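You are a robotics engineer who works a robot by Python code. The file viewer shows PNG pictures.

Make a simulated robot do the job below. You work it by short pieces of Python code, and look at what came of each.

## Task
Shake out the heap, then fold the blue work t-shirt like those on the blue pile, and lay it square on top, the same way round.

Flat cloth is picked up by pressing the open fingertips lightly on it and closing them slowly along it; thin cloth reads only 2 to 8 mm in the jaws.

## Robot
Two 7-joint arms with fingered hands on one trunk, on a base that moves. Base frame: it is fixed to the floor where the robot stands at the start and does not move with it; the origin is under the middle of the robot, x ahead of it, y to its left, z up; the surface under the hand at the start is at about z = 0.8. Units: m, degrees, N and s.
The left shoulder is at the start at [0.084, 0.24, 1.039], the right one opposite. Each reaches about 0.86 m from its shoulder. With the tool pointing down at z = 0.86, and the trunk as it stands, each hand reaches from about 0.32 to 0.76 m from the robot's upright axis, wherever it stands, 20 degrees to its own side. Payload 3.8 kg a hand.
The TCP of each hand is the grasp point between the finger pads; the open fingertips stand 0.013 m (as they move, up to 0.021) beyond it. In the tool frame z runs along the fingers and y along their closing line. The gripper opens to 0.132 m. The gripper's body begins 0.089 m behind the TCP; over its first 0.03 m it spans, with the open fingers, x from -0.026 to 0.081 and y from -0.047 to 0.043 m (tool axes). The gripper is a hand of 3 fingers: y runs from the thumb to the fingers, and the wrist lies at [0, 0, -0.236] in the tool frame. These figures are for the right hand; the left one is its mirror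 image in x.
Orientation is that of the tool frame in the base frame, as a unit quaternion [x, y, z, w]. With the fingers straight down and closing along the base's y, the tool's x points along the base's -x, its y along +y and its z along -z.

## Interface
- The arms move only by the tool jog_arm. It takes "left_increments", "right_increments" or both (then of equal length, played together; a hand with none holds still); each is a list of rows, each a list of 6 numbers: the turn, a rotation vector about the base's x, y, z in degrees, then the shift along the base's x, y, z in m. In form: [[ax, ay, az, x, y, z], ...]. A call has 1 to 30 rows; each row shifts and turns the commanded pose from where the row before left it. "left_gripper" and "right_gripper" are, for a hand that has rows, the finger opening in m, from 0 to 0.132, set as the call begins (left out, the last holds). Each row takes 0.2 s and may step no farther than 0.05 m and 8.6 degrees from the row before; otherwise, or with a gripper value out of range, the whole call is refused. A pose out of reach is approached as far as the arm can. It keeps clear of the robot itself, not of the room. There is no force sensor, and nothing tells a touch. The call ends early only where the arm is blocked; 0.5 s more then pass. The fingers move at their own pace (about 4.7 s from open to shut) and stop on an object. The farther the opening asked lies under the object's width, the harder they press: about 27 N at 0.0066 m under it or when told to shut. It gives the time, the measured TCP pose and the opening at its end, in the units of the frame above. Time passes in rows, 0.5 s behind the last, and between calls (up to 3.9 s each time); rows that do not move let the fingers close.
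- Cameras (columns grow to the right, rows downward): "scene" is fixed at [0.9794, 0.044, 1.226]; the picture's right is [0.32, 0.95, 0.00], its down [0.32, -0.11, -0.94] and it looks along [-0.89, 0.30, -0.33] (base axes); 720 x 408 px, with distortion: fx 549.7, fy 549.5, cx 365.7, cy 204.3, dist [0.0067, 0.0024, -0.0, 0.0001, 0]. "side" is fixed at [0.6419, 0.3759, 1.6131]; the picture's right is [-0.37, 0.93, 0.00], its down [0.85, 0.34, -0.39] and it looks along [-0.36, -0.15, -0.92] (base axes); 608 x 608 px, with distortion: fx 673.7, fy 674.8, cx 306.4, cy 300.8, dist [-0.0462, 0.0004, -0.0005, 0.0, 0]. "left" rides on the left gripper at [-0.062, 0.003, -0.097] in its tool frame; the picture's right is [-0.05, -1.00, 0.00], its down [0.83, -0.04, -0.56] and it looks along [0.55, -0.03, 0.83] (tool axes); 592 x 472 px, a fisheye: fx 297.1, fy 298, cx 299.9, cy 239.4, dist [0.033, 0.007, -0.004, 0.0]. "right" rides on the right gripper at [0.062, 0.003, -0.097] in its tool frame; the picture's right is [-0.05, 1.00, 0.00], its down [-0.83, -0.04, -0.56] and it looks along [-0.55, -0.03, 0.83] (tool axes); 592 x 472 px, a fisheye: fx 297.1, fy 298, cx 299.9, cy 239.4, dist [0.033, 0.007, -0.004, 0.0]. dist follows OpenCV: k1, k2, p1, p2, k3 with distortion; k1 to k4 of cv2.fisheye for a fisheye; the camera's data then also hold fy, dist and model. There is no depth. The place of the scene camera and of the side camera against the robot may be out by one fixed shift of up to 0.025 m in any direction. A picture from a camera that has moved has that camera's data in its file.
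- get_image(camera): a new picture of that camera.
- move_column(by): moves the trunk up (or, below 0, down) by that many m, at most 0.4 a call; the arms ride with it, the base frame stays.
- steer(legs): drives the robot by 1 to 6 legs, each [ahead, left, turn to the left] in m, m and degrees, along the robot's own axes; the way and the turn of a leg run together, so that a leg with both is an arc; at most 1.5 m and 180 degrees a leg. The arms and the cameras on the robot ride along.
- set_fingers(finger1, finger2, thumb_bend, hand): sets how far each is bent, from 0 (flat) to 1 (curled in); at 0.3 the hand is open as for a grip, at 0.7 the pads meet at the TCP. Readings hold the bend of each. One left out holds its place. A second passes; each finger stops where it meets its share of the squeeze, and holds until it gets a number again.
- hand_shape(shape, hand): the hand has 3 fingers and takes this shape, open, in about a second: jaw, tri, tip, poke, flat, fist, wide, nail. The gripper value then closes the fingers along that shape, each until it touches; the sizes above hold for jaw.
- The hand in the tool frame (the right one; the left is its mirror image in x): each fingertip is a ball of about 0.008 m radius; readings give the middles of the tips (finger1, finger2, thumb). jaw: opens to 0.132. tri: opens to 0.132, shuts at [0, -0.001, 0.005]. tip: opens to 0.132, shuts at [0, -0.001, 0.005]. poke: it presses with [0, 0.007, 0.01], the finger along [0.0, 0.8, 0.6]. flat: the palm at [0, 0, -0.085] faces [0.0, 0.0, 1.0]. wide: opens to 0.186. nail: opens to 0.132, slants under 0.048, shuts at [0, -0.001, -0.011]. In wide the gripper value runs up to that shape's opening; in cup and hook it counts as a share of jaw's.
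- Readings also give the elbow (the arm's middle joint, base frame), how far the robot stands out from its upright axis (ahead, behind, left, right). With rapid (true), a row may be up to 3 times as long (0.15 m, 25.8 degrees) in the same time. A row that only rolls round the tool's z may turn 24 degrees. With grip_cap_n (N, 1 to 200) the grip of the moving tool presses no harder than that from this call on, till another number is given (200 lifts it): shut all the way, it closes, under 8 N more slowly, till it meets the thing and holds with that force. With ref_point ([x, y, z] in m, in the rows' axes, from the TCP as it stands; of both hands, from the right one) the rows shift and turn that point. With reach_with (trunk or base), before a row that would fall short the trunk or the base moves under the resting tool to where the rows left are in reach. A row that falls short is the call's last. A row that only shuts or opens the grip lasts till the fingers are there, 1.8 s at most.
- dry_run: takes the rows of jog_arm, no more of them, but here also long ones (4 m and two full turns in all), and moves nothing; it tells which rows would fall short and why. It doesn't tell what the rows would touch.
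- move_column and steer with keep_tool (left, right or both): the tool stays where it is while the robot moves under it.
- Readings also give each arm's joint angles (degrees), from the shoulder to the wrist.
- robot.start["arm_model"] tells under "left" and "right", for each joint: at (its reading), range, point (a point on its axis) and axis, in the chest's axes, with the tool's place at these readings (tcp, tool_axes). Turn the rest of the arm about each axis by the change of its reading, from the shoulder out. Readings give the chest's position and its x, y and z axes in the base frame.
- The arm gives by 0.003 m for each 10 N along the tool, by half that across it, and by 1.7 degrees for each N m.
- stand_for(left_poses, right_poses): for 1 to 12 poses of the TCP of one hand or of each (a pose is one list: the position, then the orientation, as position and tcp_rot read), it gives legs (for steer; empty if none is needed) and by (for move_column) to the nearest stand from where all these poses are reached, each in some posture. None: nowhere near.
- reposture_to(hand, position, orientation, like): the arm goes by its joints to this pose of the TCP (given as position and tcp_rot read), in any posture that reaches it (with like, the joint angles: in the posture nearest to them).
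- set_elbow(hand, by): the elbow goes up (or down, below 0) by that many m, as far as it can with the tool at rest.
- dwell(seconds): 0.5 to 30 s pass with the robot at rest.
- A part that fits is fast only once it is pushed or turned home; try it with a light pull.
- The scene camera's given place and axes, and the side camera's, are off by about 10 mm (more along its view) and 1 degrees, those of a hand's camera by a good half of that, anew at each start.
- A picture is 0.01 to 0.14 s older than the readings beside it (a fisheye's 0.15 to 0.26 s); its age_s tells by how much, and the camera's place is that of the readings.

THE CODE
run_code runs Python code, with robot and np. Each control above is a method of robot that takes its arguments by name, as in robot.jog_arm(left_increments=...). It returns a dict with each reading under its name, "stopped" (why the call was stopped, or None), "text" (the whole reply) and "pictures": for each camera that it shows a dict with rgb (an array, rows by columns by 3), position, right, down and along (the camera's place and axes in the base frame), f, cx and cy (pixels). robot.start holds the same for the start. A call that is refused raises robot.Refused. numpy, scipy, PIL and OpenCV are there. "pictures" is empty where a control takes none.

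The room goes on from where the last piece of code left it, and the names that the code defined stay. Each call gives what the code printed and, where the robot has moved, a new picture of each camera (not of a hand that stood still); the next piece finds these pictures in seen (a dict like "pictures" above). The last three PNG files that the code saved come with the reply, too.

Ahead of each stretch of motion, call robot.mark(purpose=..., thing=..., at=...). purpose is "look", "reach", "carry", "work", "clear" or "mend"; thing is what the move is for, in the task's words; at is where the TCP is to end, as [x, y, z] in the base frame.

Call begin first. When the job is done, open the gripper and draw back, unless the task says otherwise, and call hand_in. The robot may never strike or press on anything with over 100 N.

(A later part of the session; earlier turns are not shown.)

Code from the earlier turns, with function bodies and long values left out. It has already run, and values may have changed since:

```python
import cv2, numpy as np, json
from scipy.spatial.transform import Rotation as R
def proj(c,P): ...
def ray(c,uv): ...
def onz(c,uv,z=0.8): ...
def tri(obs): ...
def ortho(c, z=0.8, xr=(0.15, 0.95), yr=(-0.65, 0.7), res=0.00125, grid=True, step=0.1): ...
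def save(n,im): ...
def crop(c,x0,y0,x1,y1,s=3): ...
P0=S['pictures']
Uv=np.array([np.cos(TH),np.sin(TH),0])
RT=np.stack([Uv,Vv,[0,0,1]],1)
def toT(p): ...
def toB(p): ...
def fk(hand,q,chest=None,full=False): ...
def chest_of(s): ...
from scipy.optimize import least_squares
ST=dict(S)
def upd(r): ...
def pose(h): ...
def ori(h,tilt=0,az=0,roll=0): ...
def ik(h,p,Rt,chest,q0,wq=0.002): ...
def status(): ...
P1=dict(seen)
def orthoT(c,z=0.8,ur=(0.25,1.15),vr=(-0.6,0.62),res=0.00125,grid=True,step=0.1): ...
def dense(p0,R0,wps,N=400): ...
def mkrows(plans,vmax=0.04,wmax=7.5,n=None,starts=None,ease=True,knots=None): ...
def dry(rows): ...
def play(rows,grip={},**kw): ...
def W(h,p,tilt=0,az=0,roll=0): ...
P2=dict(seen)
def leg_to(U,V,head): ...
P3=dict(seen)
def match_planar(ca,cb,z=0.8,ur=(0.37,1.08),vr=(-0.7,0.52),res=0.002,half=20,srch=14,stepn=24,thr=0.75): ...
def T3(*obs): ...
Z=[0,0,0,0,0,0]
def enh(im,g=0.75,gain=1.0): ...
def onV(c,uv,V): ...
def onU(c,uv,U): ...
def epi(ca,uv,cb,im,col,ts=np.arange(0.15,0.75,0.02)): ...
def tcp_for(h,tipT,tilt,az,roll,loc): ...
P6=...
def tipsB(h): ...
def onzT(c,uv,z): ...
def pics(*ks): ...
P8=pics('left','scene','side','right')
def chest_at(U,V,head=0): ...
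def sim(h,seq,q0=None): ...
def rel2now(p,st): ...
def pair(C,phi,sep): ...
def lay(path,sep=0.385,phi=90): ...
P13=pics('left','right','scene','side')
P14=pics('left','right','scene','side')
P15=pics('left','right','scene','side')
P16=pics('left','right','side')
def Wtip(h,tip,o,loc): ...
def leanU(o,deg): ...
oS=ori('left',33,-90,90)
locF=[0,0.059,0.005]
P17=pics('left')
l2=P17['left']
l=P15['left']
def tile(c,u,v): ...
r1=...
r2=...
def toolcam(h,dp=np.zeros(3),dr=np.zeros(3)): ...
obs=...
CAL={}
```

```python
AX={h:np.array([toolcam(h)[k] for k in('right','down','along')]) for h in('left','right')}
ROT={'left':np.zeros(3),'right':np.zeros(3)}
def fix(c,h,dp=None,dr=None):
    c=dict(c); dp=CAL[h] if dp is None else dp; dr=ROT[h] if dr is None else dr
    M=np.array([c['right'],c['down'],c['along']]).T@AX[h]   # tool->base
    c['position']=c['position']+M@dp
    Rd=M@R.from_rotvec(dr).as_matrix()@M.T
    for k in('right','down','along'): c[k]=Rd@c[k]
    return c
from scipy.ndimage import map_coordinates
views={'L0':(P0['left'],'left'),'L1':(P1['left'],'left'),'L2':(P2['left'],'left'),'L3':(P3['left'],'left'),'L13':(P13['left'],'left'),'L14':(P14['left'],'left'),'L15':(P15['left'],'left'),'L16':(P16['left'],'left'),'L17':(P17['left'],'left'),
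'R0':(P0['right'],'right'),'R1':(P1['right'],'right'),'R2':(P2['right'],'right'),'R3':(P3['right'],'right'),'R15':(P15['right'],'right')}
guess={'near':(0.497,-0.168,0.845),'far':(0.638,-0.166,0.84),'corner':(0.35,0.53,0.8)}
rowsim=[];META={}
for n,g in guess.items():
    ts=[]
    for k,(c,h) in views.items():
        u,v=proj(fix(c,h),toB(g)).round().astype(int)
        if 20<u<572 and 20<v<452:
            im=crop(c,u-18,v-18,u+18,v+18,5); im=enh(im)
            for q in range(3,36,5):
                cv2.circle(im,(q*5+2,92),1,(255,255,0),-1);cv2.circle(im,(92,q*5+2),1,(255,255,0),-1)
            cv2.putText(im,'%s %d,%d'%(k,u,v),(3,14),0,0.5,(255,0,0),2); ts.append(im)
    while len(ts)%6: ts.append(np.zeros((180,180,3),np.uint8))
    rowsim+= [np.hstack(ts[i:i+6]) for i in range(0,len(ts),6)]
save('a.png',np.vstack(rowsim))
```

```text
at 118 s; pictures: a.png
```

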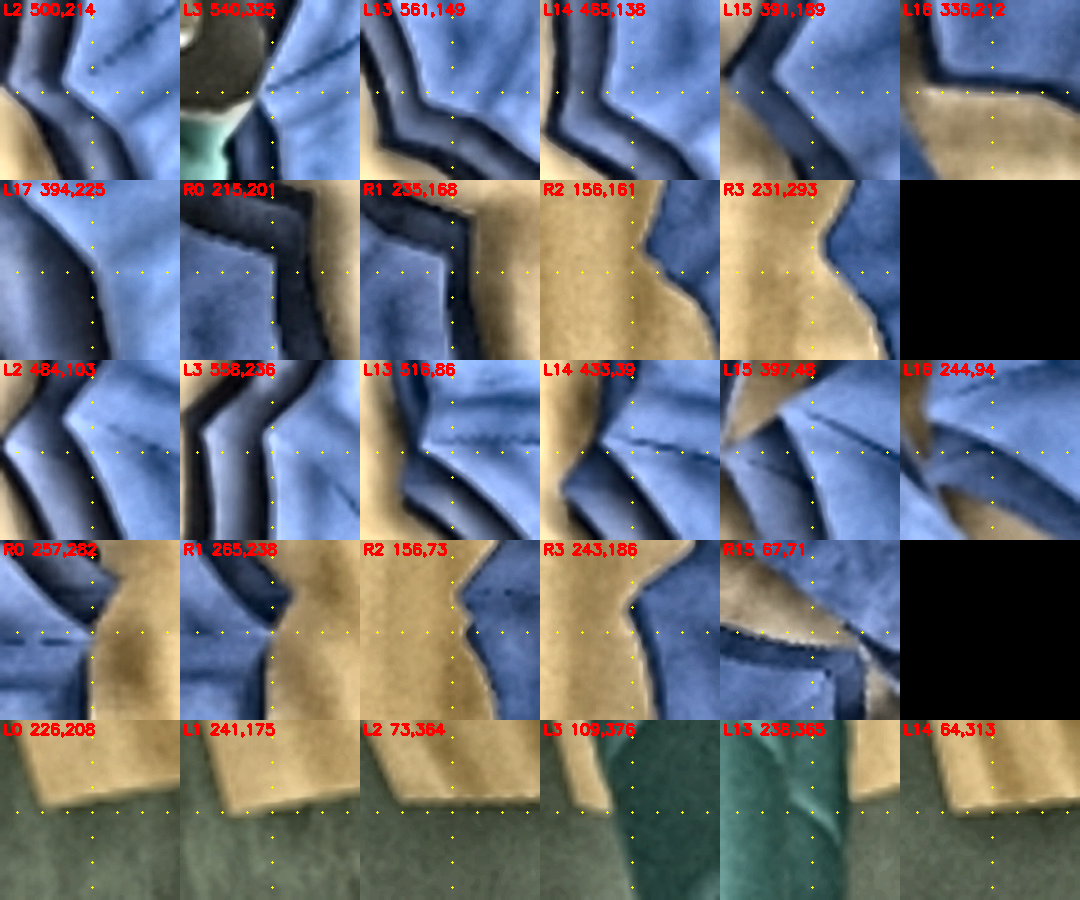

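```python
M={'near':{'L2':(494,212),'L3':(538,324),'L13':(556,151),'L14':(458,140),'L15':(384,185.5),'L16':(324,209),'L17':(379,207),'R0':(216,198),'R1':(233.5,165.5),'R2':(159,158),'R3':(233.5,289)},
'far':{'L2':(478.5,96.5),'L3':(556.5,233),'L13':(510,84),'L14':(426.5,37),'L15':(390,40.5),'L16':(231,86.5),'R0':(257,283),'R1':(265,238),'R2':(159,66),'R3':(242,181),'R15':(71,79)},
'corner':{'L0':(216.5,207),'L1':(232.5,176),'L2':(63,362),'L3':(104,375),'L14':(56,313.5)}}
TC={h:toolcam(h) for h in('left','right')}
def res(x):
    par={'left':(x[0:3],x[3:6]),'right':(x[6:9],x[9:12])};out=[]
    for i,(n,o) in enumerate(M.items()):
        p=toB(x[12+3*i:15+3*i])
        for k,uv in o.items():
            c,h=views[k]; out+=list((proj(fix(c,h,*par[h]),p)-uv)/2.0)
    for h in obs:
        Pt=np.array([o[0] for o in obs[h]]);uv=np.array([o[1] for o in obs[h]])
        out+=list(((proj(fix(TC[h],h,*par[h]),Pt)-uv)/2).ravel())
        out+=list(par[h][0]/0.006)+list(par[h][1]/0.012)
    return np.array(out)
x0=np.r_[CAL['left'],0,0,0,CAL['right'],0,0,0,np.array(list(guess.values())).ravel()]
o=least_squares(res,x0,x_scale=0.001)
print(o.x[:3],np.degrees(o.x[3:6]),o.x[6:9],np.degrees(o.x[9:12]));print(o.x[12:].reshape(3,3));print((o.fun[:54]*2).round(1))
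CAL={'left':o.x[0:3],'right':o.x[6:9]};ROT={'left':o.x[3:6],'right':o.x[9:12]}
def pics(*ks):
    out={}
    for k in ks:
        c=robot.get_image(camera=k)['pictures'][k]; out[k]=fix(c,k) if k in CAL else c
    return out
F=lambda k:fix(*views[k])
T3((F('L17'),(216,115)),(F('L15'),(309,132)))
T3((F('L17'),(334,183)),(F('L15'),(374,186)))
for na,nb in [('L2','L3'),('R0','R1'),('L3','R3'),('R1','R3'),('R15','R3')]:
    a,b=F(na),F(nb);o=match_planar(a,b,z=0.8,half=16,stepn=16)
    if o:
        zz=np.array([tri([(a,x[0]),(b,x[1])])[0][2] for x in o]); print(na,nb,len(o),np.median([x[3] for x in o],0),np.median(zz),np.std(zz))
```

```text
[-0.0039  0.0098 -0.0076] [ 0.5958 -0.7467 -0.1205] [ 0.0028 -0.0013 -0.0022] [-0.2323 -0.2901 -0.3007]
[[ 0.501  -0.168   0.8334]
 [ 0.6472 -0.1661  0.8382]
 [ 0.3581  0.5376  0.8002]]
[-1.8 -1.  -3.7 -3.8 -2.   0.1 -0.1 -1.4  2.1  0.5  6.  -0.3  0.5  2.   1.4  0.4  2.2  1.  -1.4  0.  -1.9 -2.   0.6  1.  -0.7 -2.5 -0.1  1.1  0.4 -0.5  4.5
  1.7  4.9  2.9  0.5  1.4  0.6  2.2 -3.8  0.2  0.8 -2.9  3.5 -1.8 -0.6 -0.3  0.3 -1.5  2.2  1.8 -2.3  0.7  0.7 -0.8]
[ 0.5506 -0.0899  0.8008] [0.0002 0.0002]
[ 0.5017 -0.1653  0.7952] [0.0008 0.0008]
L2 L3 41 [-0.002   0.0019  0.    ] 0.7985359344719779 0.0033898736603702124
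R0 R1 212 [ 0.0004 -0.0003  0.    ] 0.7981931081007705 0.00993384930422761
L3 R3 66 [-0.0025 -0.0063  0.    ] 0.7947769186237591 0.0031831759550896453
R1 R3 135 [ 0.0094 -0.0044  0.    ] 0.7871988059856784 0.010738803745832061
R15 R3 5 [0.0012 0.0043 0.    ] 0.7847592856810789 0.0008958214280274866
at 118 s; pictures: none, as the robot has not moved
```

```python
ZT=0.797
pl={'left':[Wtip('left',p,oS,locF) for p in [(0.508,-0.11,0.8085),(0.512,-0.138,0.810),(0.520,-0.150,0.820),(0.535,-0.160,0.838),(0.548,-0.178,0.853)]]}
rows=mkrows(pl,vmax=0.012)
if dry(rows):
    r=play(rows); status()
```

```text
dry 14 rows: every row is in reach
left T [ 0.5476 -0.2245  0.8893] z [-0.   -0.55 -0.84] y [-0.01  0.84 -0.55] grip 0.1007 q [72.9, 14.1, -61.6, 94.9, -114.6, 68.8, -3.6] elb [0.501 0.196 1.039]
right T [ 0.692  -0.4116  1.0002] z [ 0.54  0.23 -0.81] y [0.82 0.07 0.56] grip 0.0354 q [50.9, 100.0, -45.1, 110.6, 94.6, -45.0, 21.9] elb [ 0.291 -0.578  1.236]
t 121.1 base T [ 0.183 -0.03 ] 1.0 chest [ 0.174 -0.03   1.175] [ 0.96  0.24 -0.17] [-0.471, 0.011] stopped None
at 121 s; pictures: scene, left, side
```

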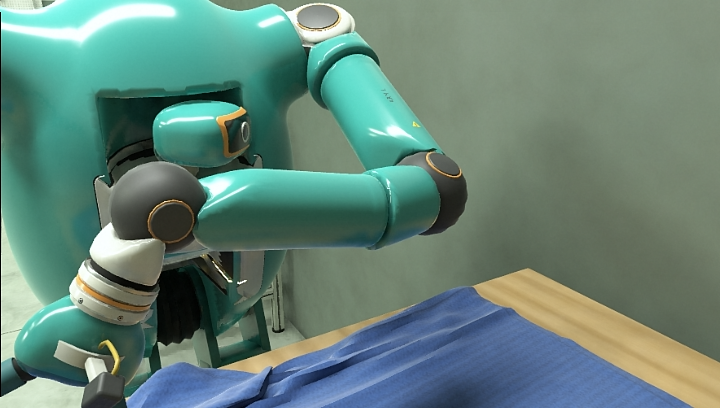

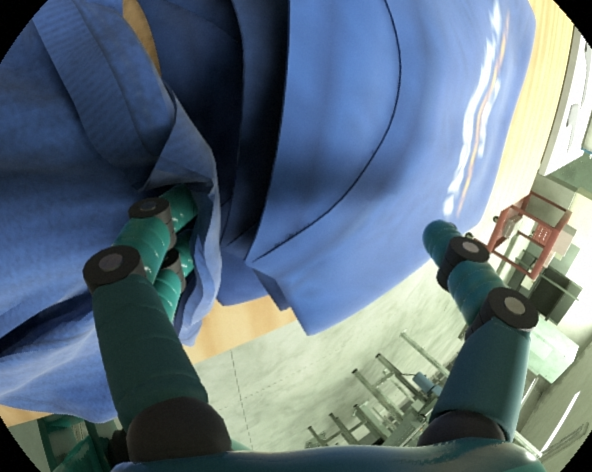

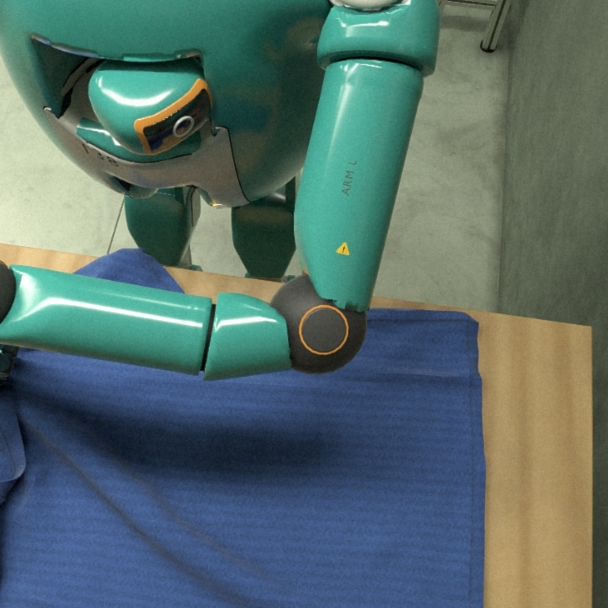

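```python
P18=pics('left','side','scene')
save('a.png',enh(crop(P18['left'],0,0,330,440,3)))
save('b.png',orthoT(P18['side'],0.8,(0.25,0.85),(-0.25,0.56),0.0007,step=0.05))
print(ST['left_fingertips'],toT(tipsB('left')))
```

```text
[[-0.013, 0.0584, 0.0062], [0.0124, 0.0585, 0.0048], [-0.0005, -0.0593, 0.0035]] [[ 0.5601 -0.179   0.8521]
 [ 0.5347 -0.1783  0.8533]
 [ 0.5487 -0.2761  0.9188]]
at 121 s; pictures: a.png, b.png
```

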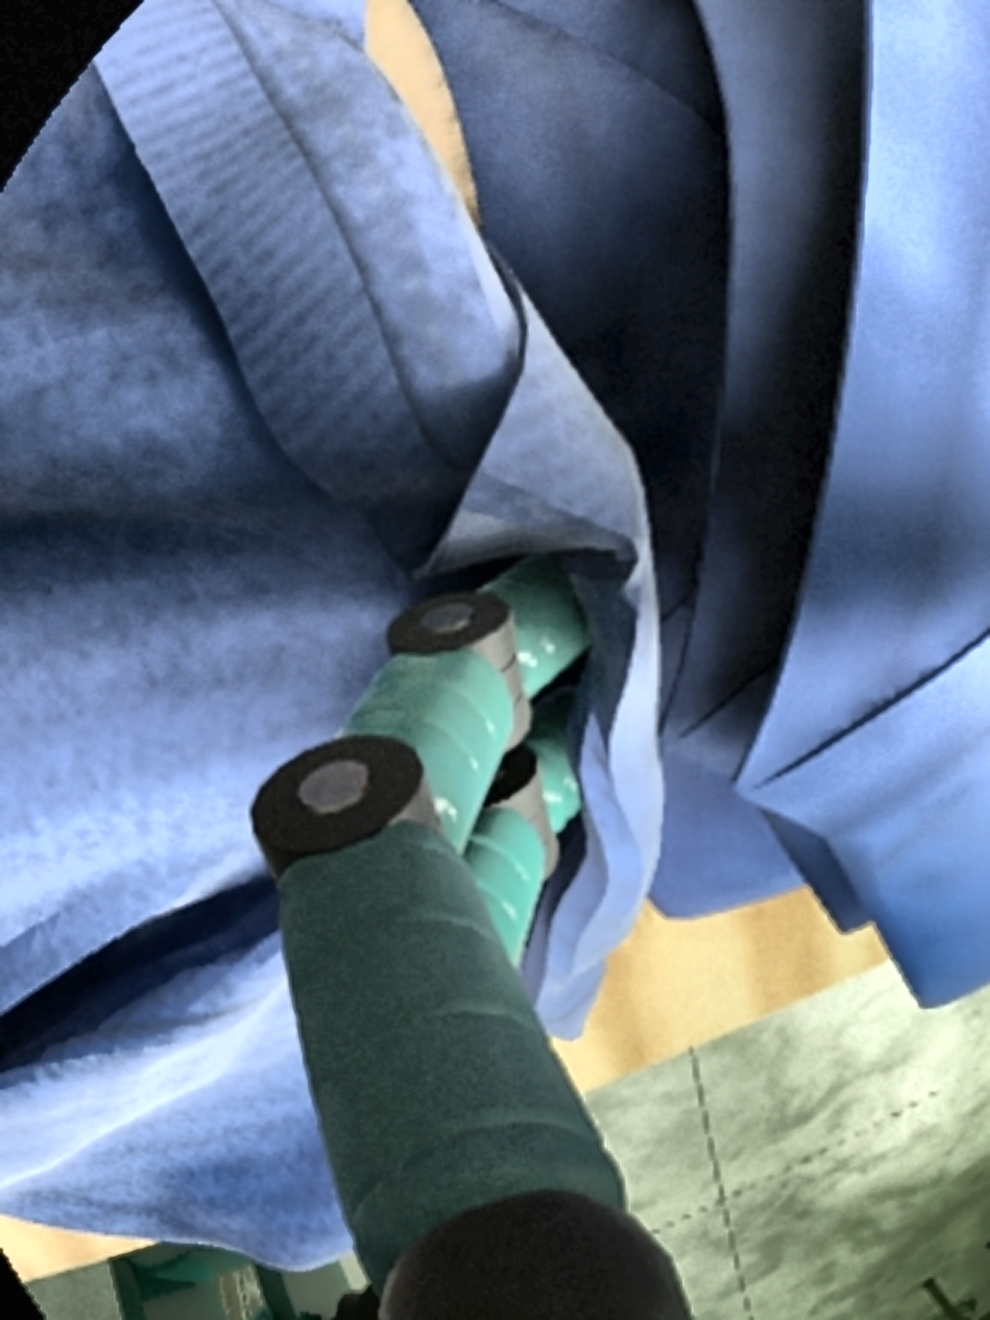

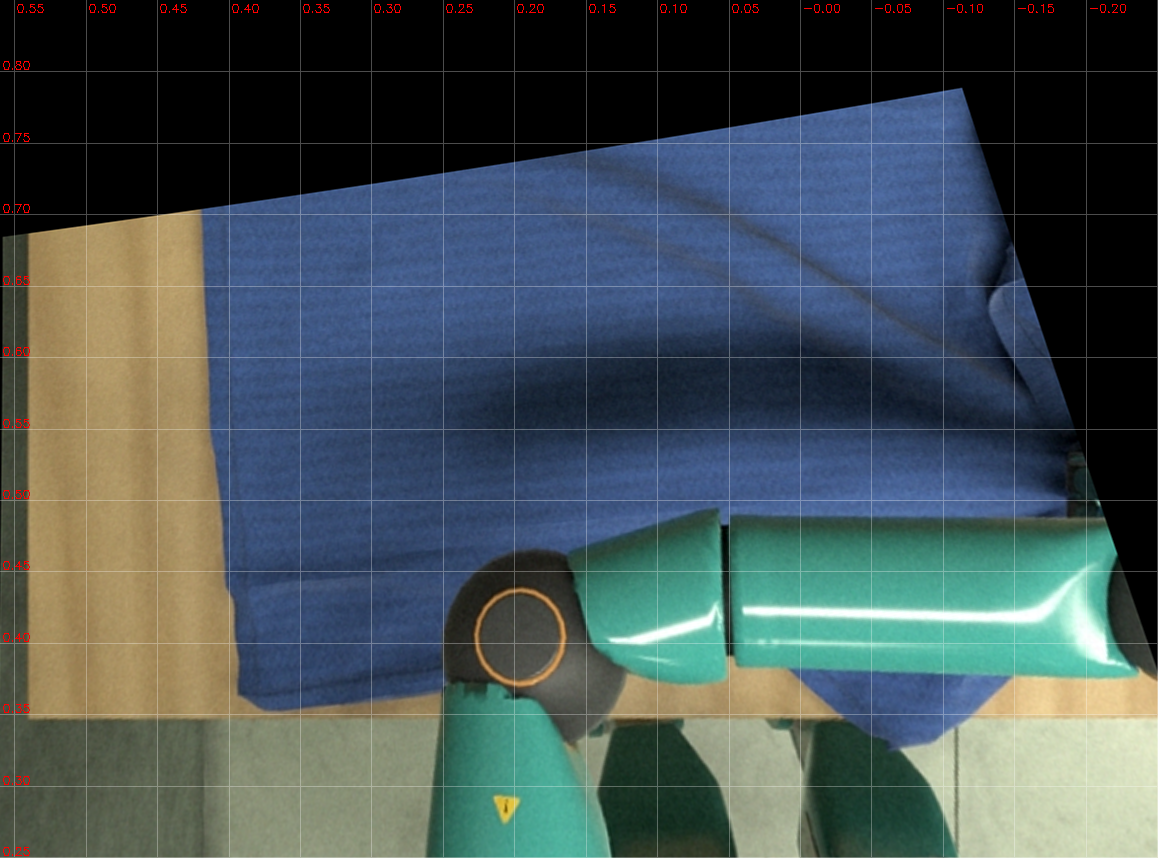

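```python
print('pile collar predicted',proj(P18['left'],toB((0.501,-0.168,0.835))))
pL,oL=pose('left')
N=20
endL=pL+oL.apply([0,0.052,0])+np.array([0,0,0.004])
rl=np.zeros((N,6)); rl[:18,3:]=(endL-pL)/18
rr_=mkrows({'right':[W('right',(0.785,-0.23,0.97),32,15,0)]},n=N)['right']
rows={'left':rl,'right':rr_}
if dry(rows):
    r=play(rows,grip={'left':0.0,'right':0.04}); status(); print(ST['left_fingertips'])
```

```text
pile collar predicted [172.6086 285.2198]
dry 20 rows: every row is in reach
left T [ 0.5462 -0.182   0.8643] z [-0.   -0.55 -0.84] y [-0.01  0.84 -0.55] grip 0.0 q [68.0, 20.5, -62.7, 100.3, -115.1, 67.0, -5.7] elb [0.491 0.239 1.024]
right T [ 0.7846 -0.2303  0.9693] z [ 0.51  0.13 -0.85] y [ 0.25 -0.97  0.  ] grip 0.0405 q [68.6, 58.9, -48.0, 99.5, 61.1, -74.0, 128.5] elb [ 0.46  -0.476  1.126]
t 125.9 base T [ 0.183 -0.03 ] 1.0 chest [ 0.173 -0.03   1.175] [ 0.96  0.24 -0.17] [-0.471, 0.011] stopped None
[[-0.012, 0.0066, 0.0068], [0.0115, 0.0067, 0.0068], [0.0001, -0.0108, 0.0059]]
at 126 s; pictures: scene, right, left, side
```

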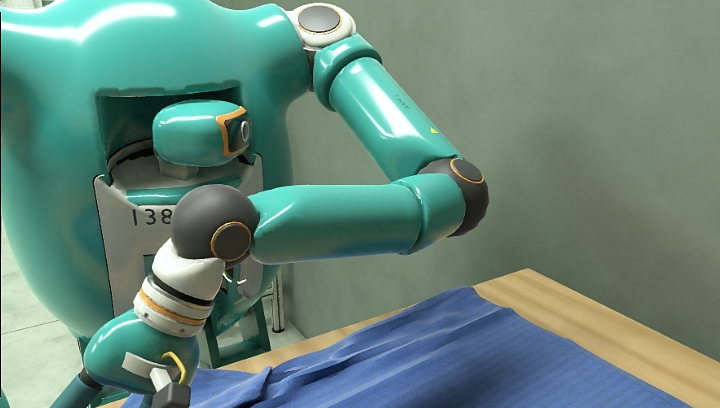

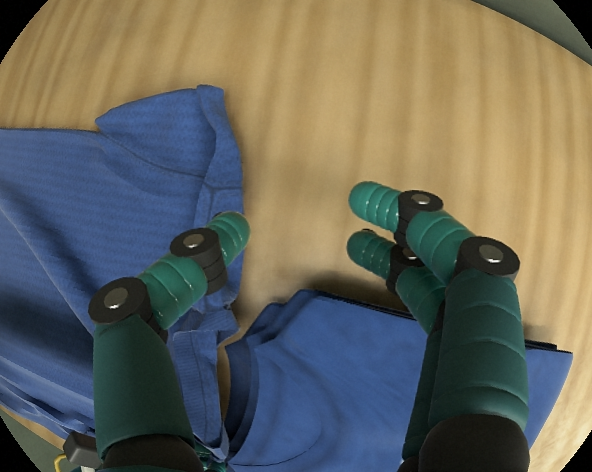

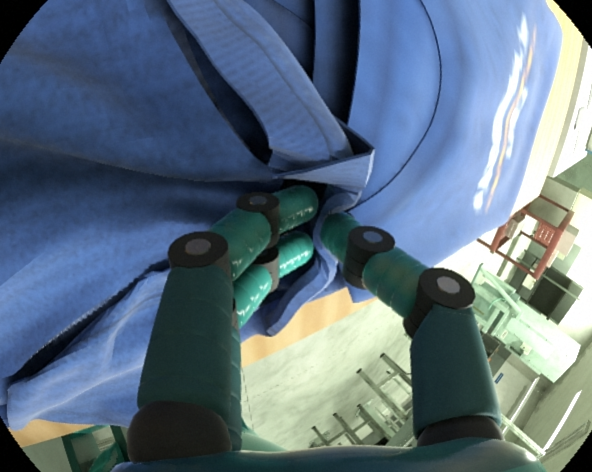

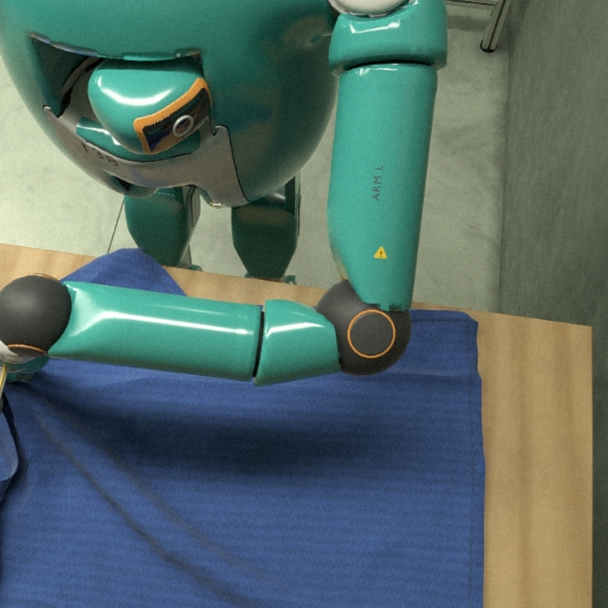

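```python
P19=pics('left','right')
save('a.png',enh(orthoT(P19['right'],0.836,(0.4,0.98),(-0.62,0.1),0.0007,step=0.05)))
save('b.png',enh(orthoT(fix(P3['right'],'right'),0.836,(0.4,0.98),(-0.62,0.1),0.0007,step=0.05)))
save('c.png',enh(crop(P19['right'],130,250,400,472,4)))
for z in(0.836,0.85): print(onzT(P18['left'],[(246,263),(307,335)],z),onzT(F('L17'),[(379,207),(410,281)],z))
```

```text
[[ 0.5008 -0.2147  0.836 ]
 [ 0.3953 -0.2707  0.836 ]] [[ 0.5044 -0.1639  0.836 ]
 [ 0.4247 -0.2242  0.836 ]]
[[ 0.5125 -0.2086  0.85  ]
 [ 0.418  -0.2588  0.85  ]] [[ 0.5148 -0.1462  0.85  ]
 [ 0.4474 -0.1973  0.85  ]]
at 127 s; pictures: a.png, b.png, c.png
```

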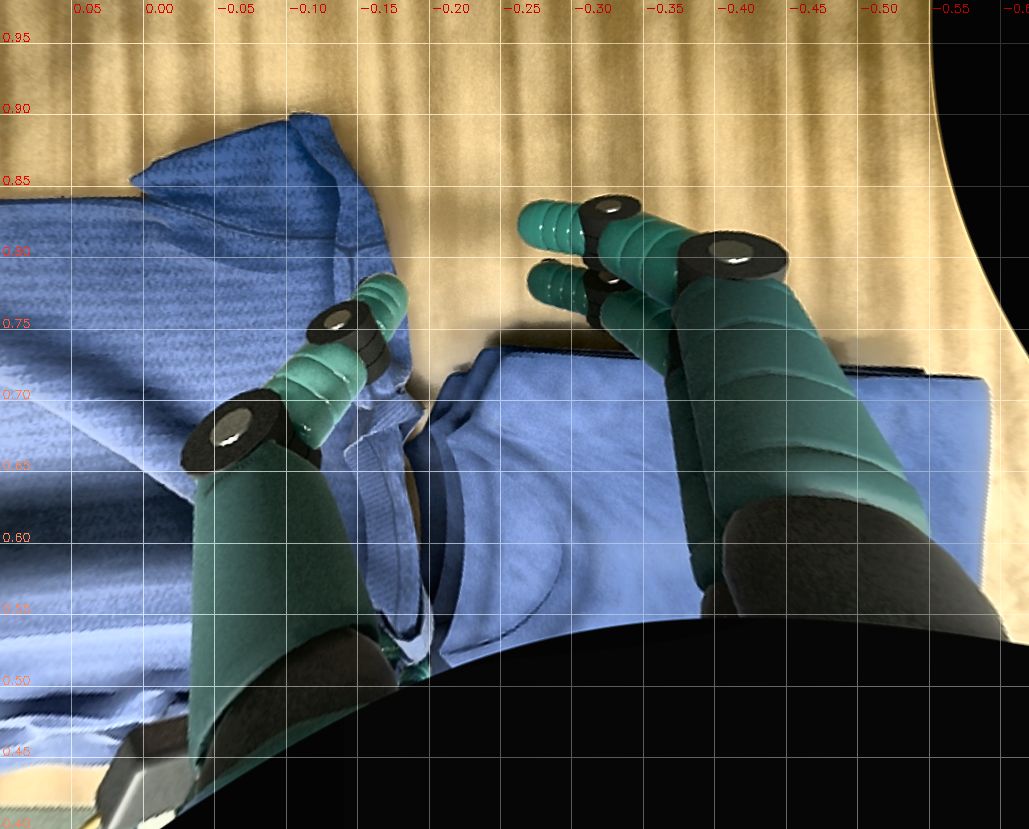

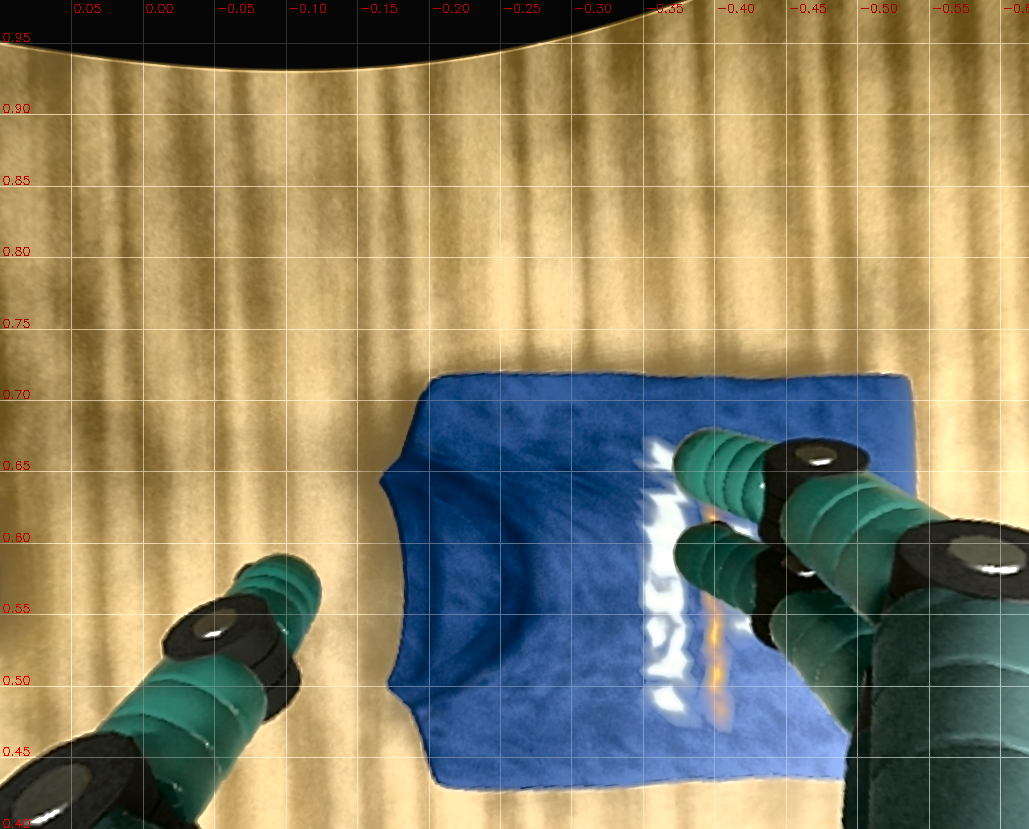

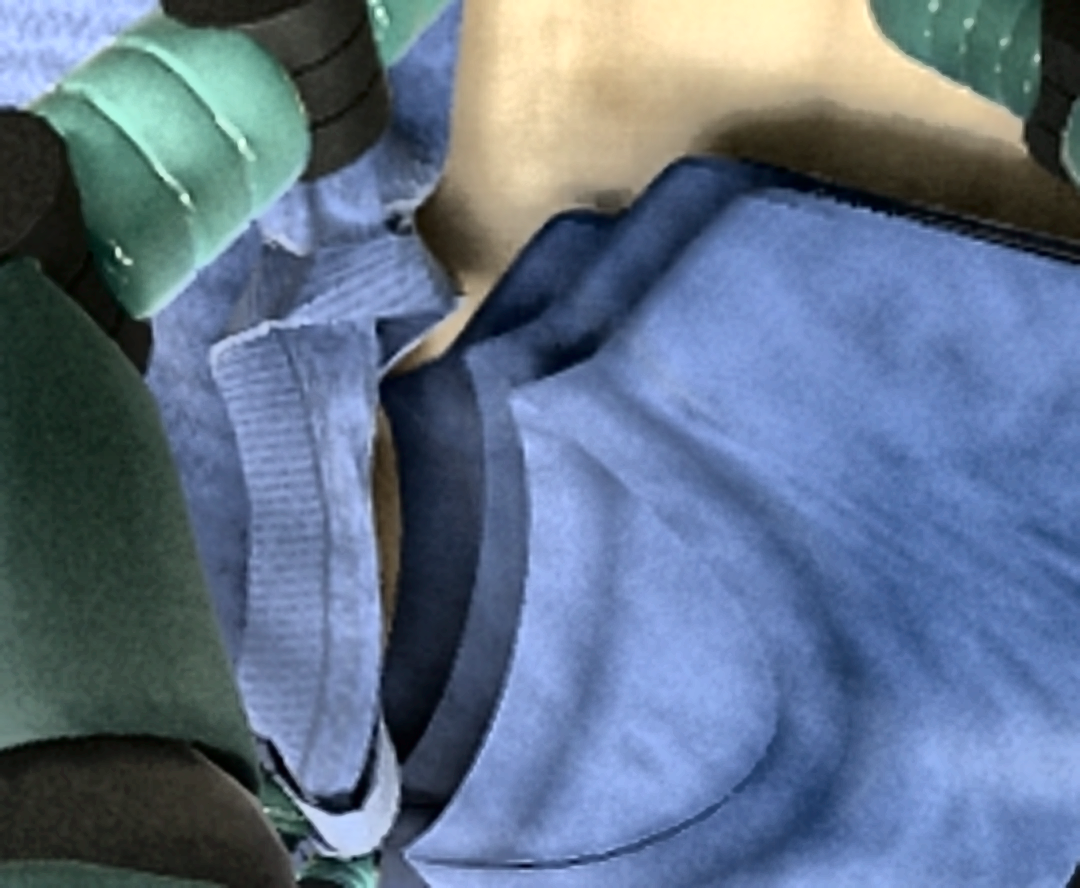

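```python
def leanV(o,deg): return R.from_rotvec(np.radians(deg)*Uv)*o   # fingers toward +V
oL2=leanV(ori('left',26,0,0),8)
oR2=leanV(ori('right',16,0,0),-10)
print((RT.T@oL2.as_matrix()).round(2).T,(RT.T@oR2.as_matrix()).round(2).T)
pl={'left':[(toB((0.538,-0.172,0.885)),oL2)],'right':[(toB((0.738,-0.146,0.865)),oR2)]}
rows=mkrows(pl,vmax=0.025,wmax=6)
if dry(rows):
    r=play(rows); status()
    P20=pics('right','left'); save('a.png',enh(crop(P20['right'],120,60,480,420,3)))
```

```text
[[-0.9   0.06 -0.43]
 [-0.    0.99  0.14]
 [ 0.44  0.13 -0.89]] [[ 0.96  0.05  0.27]
 [-0.   -0.98  0.17]
 [ 0.28 -0.17 -0.95]]
dry 11 rows: every row is in reach
left T [ 0.539  -0.1725  0.8844] z [ 0.44  0.13 -0.89] y [0.01 0.99 0.14] grip 0.0 q [94.1, 0.1, -80.7, 91.7, -123.4, 100.9, 16.2] elb [0.507 0.087 1.125]
right T [ 0.7384 -0.1453  0.865 ] z [ 0.27 -0.16 -0.95] y [ 0.01 -0.99  0.17] grip 0.0408 q [74.2, 35.9, -60.7, 86.9, 53.3, -93.6, 150.3] elb [ 0.513 -0.36   1.085]
t 129.3 base T [ 0.183 -0.03 ] 1.0 chest [ 0.173 -0.03   1.175] [ 0.96  0.24 -0.17] [-0.471, 0.011] stopped None
at 129 s; pictures: scene, right, left, side, a.png
```

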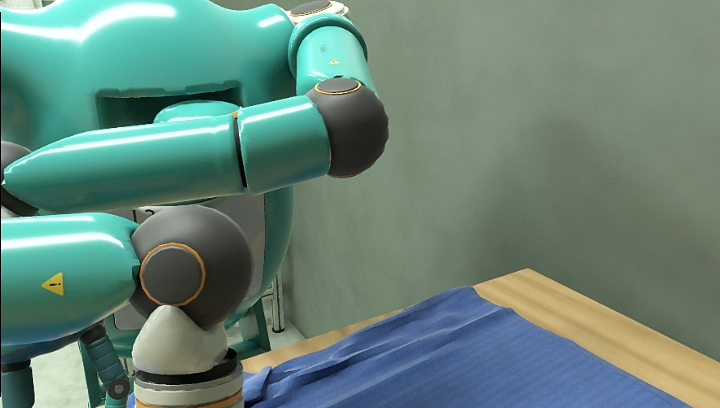

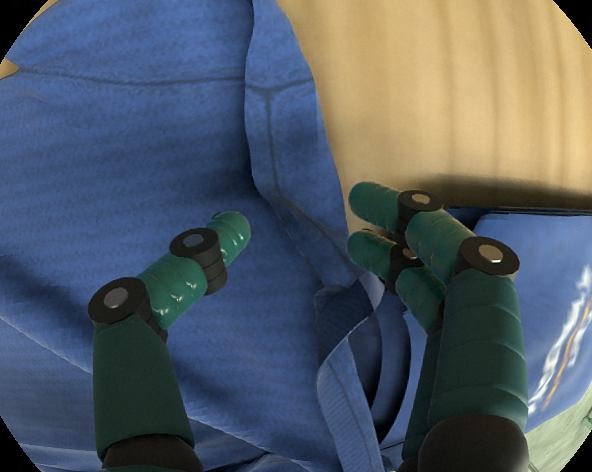

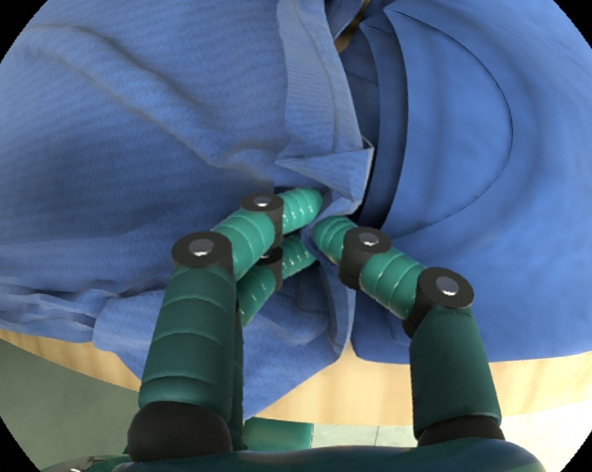

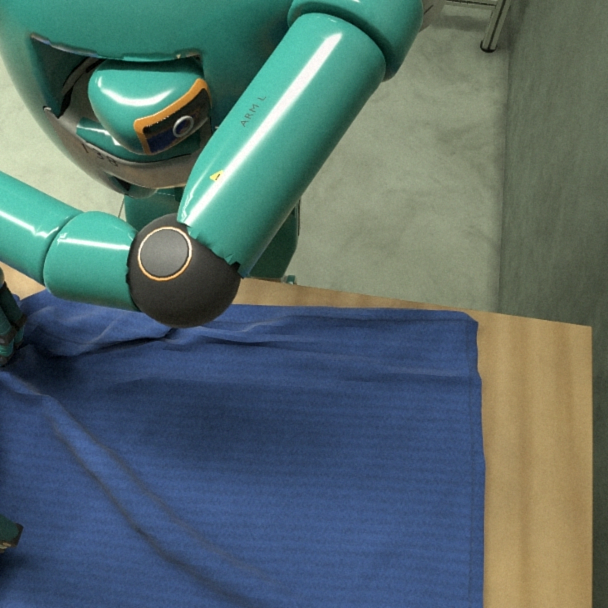

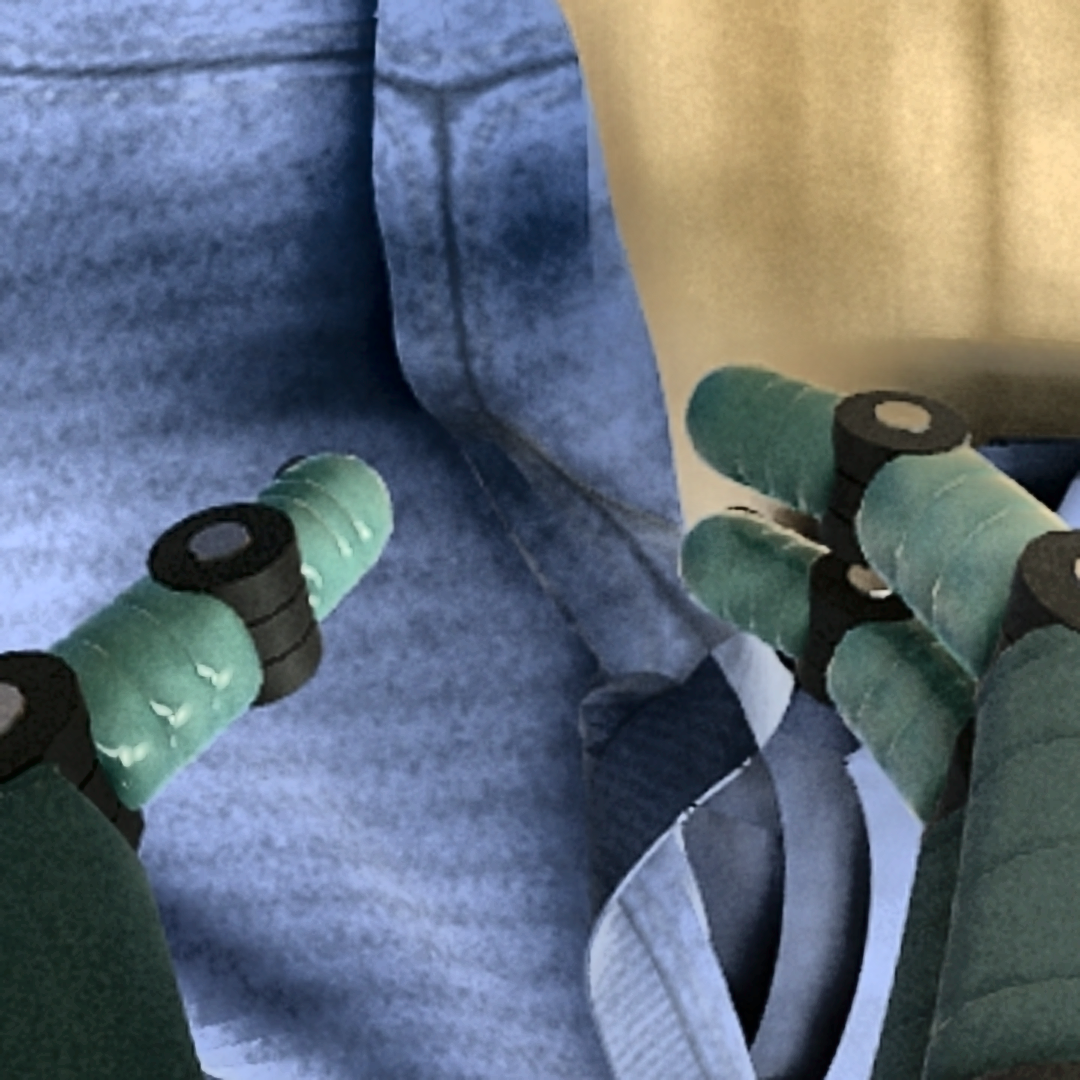

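```python
T3((P20['right'],(267,91)),(P19['right'],(213,187)))
print(onzT(P20['right'],[(276,195),(256,190),(342,200),(358,276),(248,140),(325,140)],0.82))
print(toT(tipsB('right')))
```

```text
[ 0.8058 -0.1376  0.8147] [0.0018 0.0018]
[[ 0.7479 -0.1397  0.82  ]
 [ 0.7514 -0.1292  0.82  ]
 [ 0.7428 -0.1764  0.82  ]
 [ 0.6947 -0.1871  0.82  ]
 [ 0.778  -0.1267  0.82  ]
 [ 0.7762 -0.1674  0.82  ]]
[[ 0.7514 -0.173   0.8682]
 [ 0.7289 -0.1745  0.8618]
 [ 0.7395 -0.1173  0.8569]]
at 129 s; pictures: none, as the robot has not moved
```

```python
rows=mkrows({'right':[(toB((0.752,-0.143,0.820)),oR2)]},vmax=0.015)
r=play(rows); status()
r=upd(robot.jog_arm(right_increments=[Z]*8,right_gripper=0.0)); status(); print(ST['right_fingertips'])
```

```text
left T [ 0.5383 -0.1717  0.8845] z [ 0.44  0.12 -0.89] y [0.01 0.99 0.14] grip 0.0 q [93.9, 0.2, -80.7, 92.0, -123.3, 101.0, 16.3] elb [0.507 0.087 1.126]
right T [ 0.7524 -0.1436  0.8198] z [ 0.28 -0.17 -0.94] y [-0.   -0.98  0.18] grip 0.0408 q [72.5, 32.6, -63.8, 79.5, 50.4, -87.5, 149.1] elb [ 0.512 -0.345  1.068]
t 131.2 base T [ 0.183 -0.03 ] 1.0 chest [ 0.173 -0.03   1.175] [ 0.96  0.24 -0.17] [-0.471, 0.011] stopped None
left T [ 0.5384 -0.1716  0.8846] z [ 0.44  0.12 -0.89] y [0.01 0.99 0.14] grip 0.0 q [93.9, 0.2, -80.7, 92.0, -123.3, 101.0, 16.3] elb [0.507 0.087 1.126]
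right T [ 0.7522 -0.1434  0.82  ] z [ 0.28 -0.17 -0.95] y [-0.   -0.98  0.17] grip 0.0 q [72.5, 32.6, -63.8, 79.5, 50.3, -87.5, 149.1] elb [ 0.512 -0.345  1.068]
t 134.2 base T [ 0.183 -0.03 ] 1.0 chest [ 0.173 -0.03   1.175] [ 0.96  0.24 -0.17] [-0.471, 0.011] stopped None
[[0.0117, -0.0033, 0.0011], [-0.0125, 0.006, 0.0071], [-0.0001, -0.0023, 0.0042]]
at 134 s; pictures: scene, right, side
```

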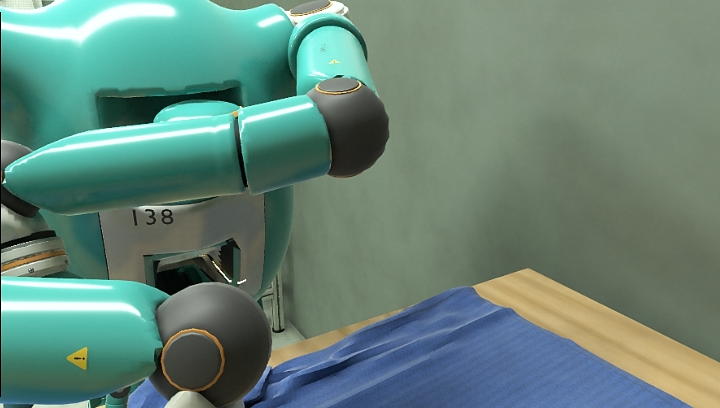

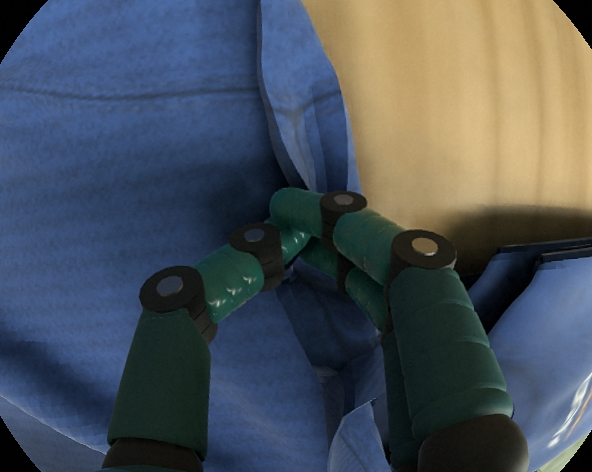

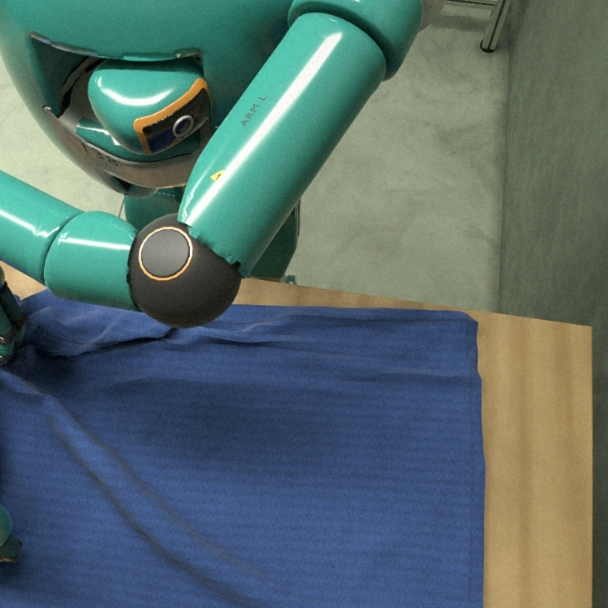

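```python
oL3=leanV(ori('left',26,0,0),18); oR3=leanV(ori('right',20,0,0),40)
pl={'left':[(toB((0.532,-0.172,0.905)),leanV(ori('left',26,0,0),12)),(toB((0.522,-0.205,0.895)),oL3)],
    'right':[(toB((0.752,-0.160,0.88)),leanV(ori('right',18,0,0),15)),(toB((0.755,-0.198,0.885)),oR3)]}
rows=mkrows(pl,vmax=0.02,wmax=6)
if dry(rows):
    r=play(rows); status()
```

```text
dry 11 rows: every row is in reach
left T [ 0.5222 -0.205   0.8953] z [ 0.44  0.28 -0.86] y [-0.    0.95  0.31] grip 0.0 q [107.4, -11.5, -86.8, 74.9, -108.2, 99.0, 13.6] elb [0.472 0.013 1.174]
right T [ 0.7551 -0.1982  0.8854] z [ 0.34  0.6  -0.72] y [-0.   -0.77 -0.64] grip 0.0 q [47.7, 52.9, -32.8, 89.6, 84.9, -58.0, 125.9] elb [ 0.412 -0.483  1.035]
t 140.8 base T [ 0.183 -0.03 ] 1.0 chest [ 0.173 -0.03   1.175] [ 0.96  0.24 -0.17] [-0.471, 0.011] stopped None
at 141 s; pictures: scene, right, left, side
```

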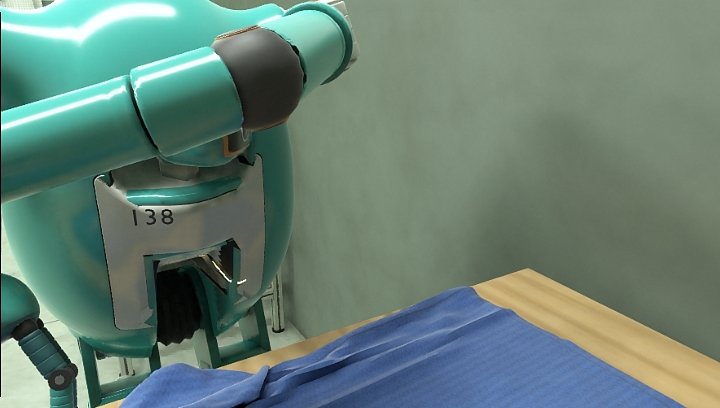

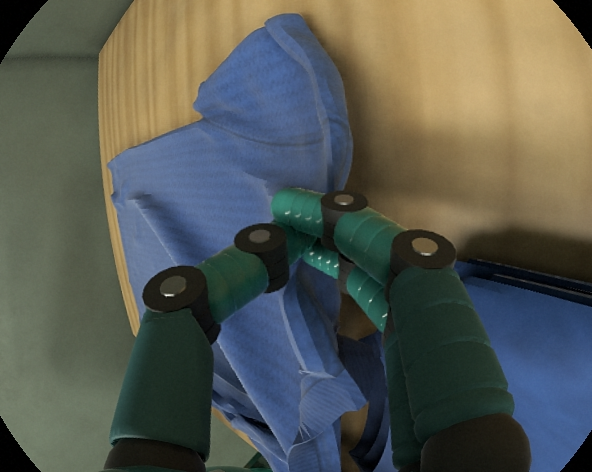

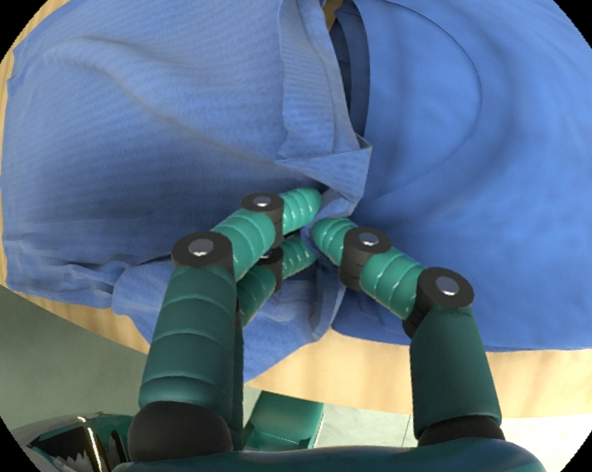

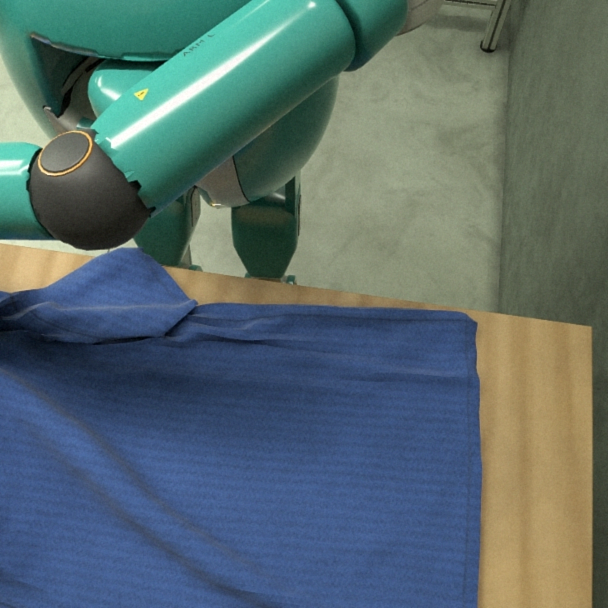

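```python
P21=pics('right','left')
save('a.png',enh(crop(P21['right'],170,0,430,472,2.6)))
save('b.png',enh(crop(P21['left'],200,0,440,380,3.2)))
```

```text
at 145 s; pictures: a.png, b.png
```

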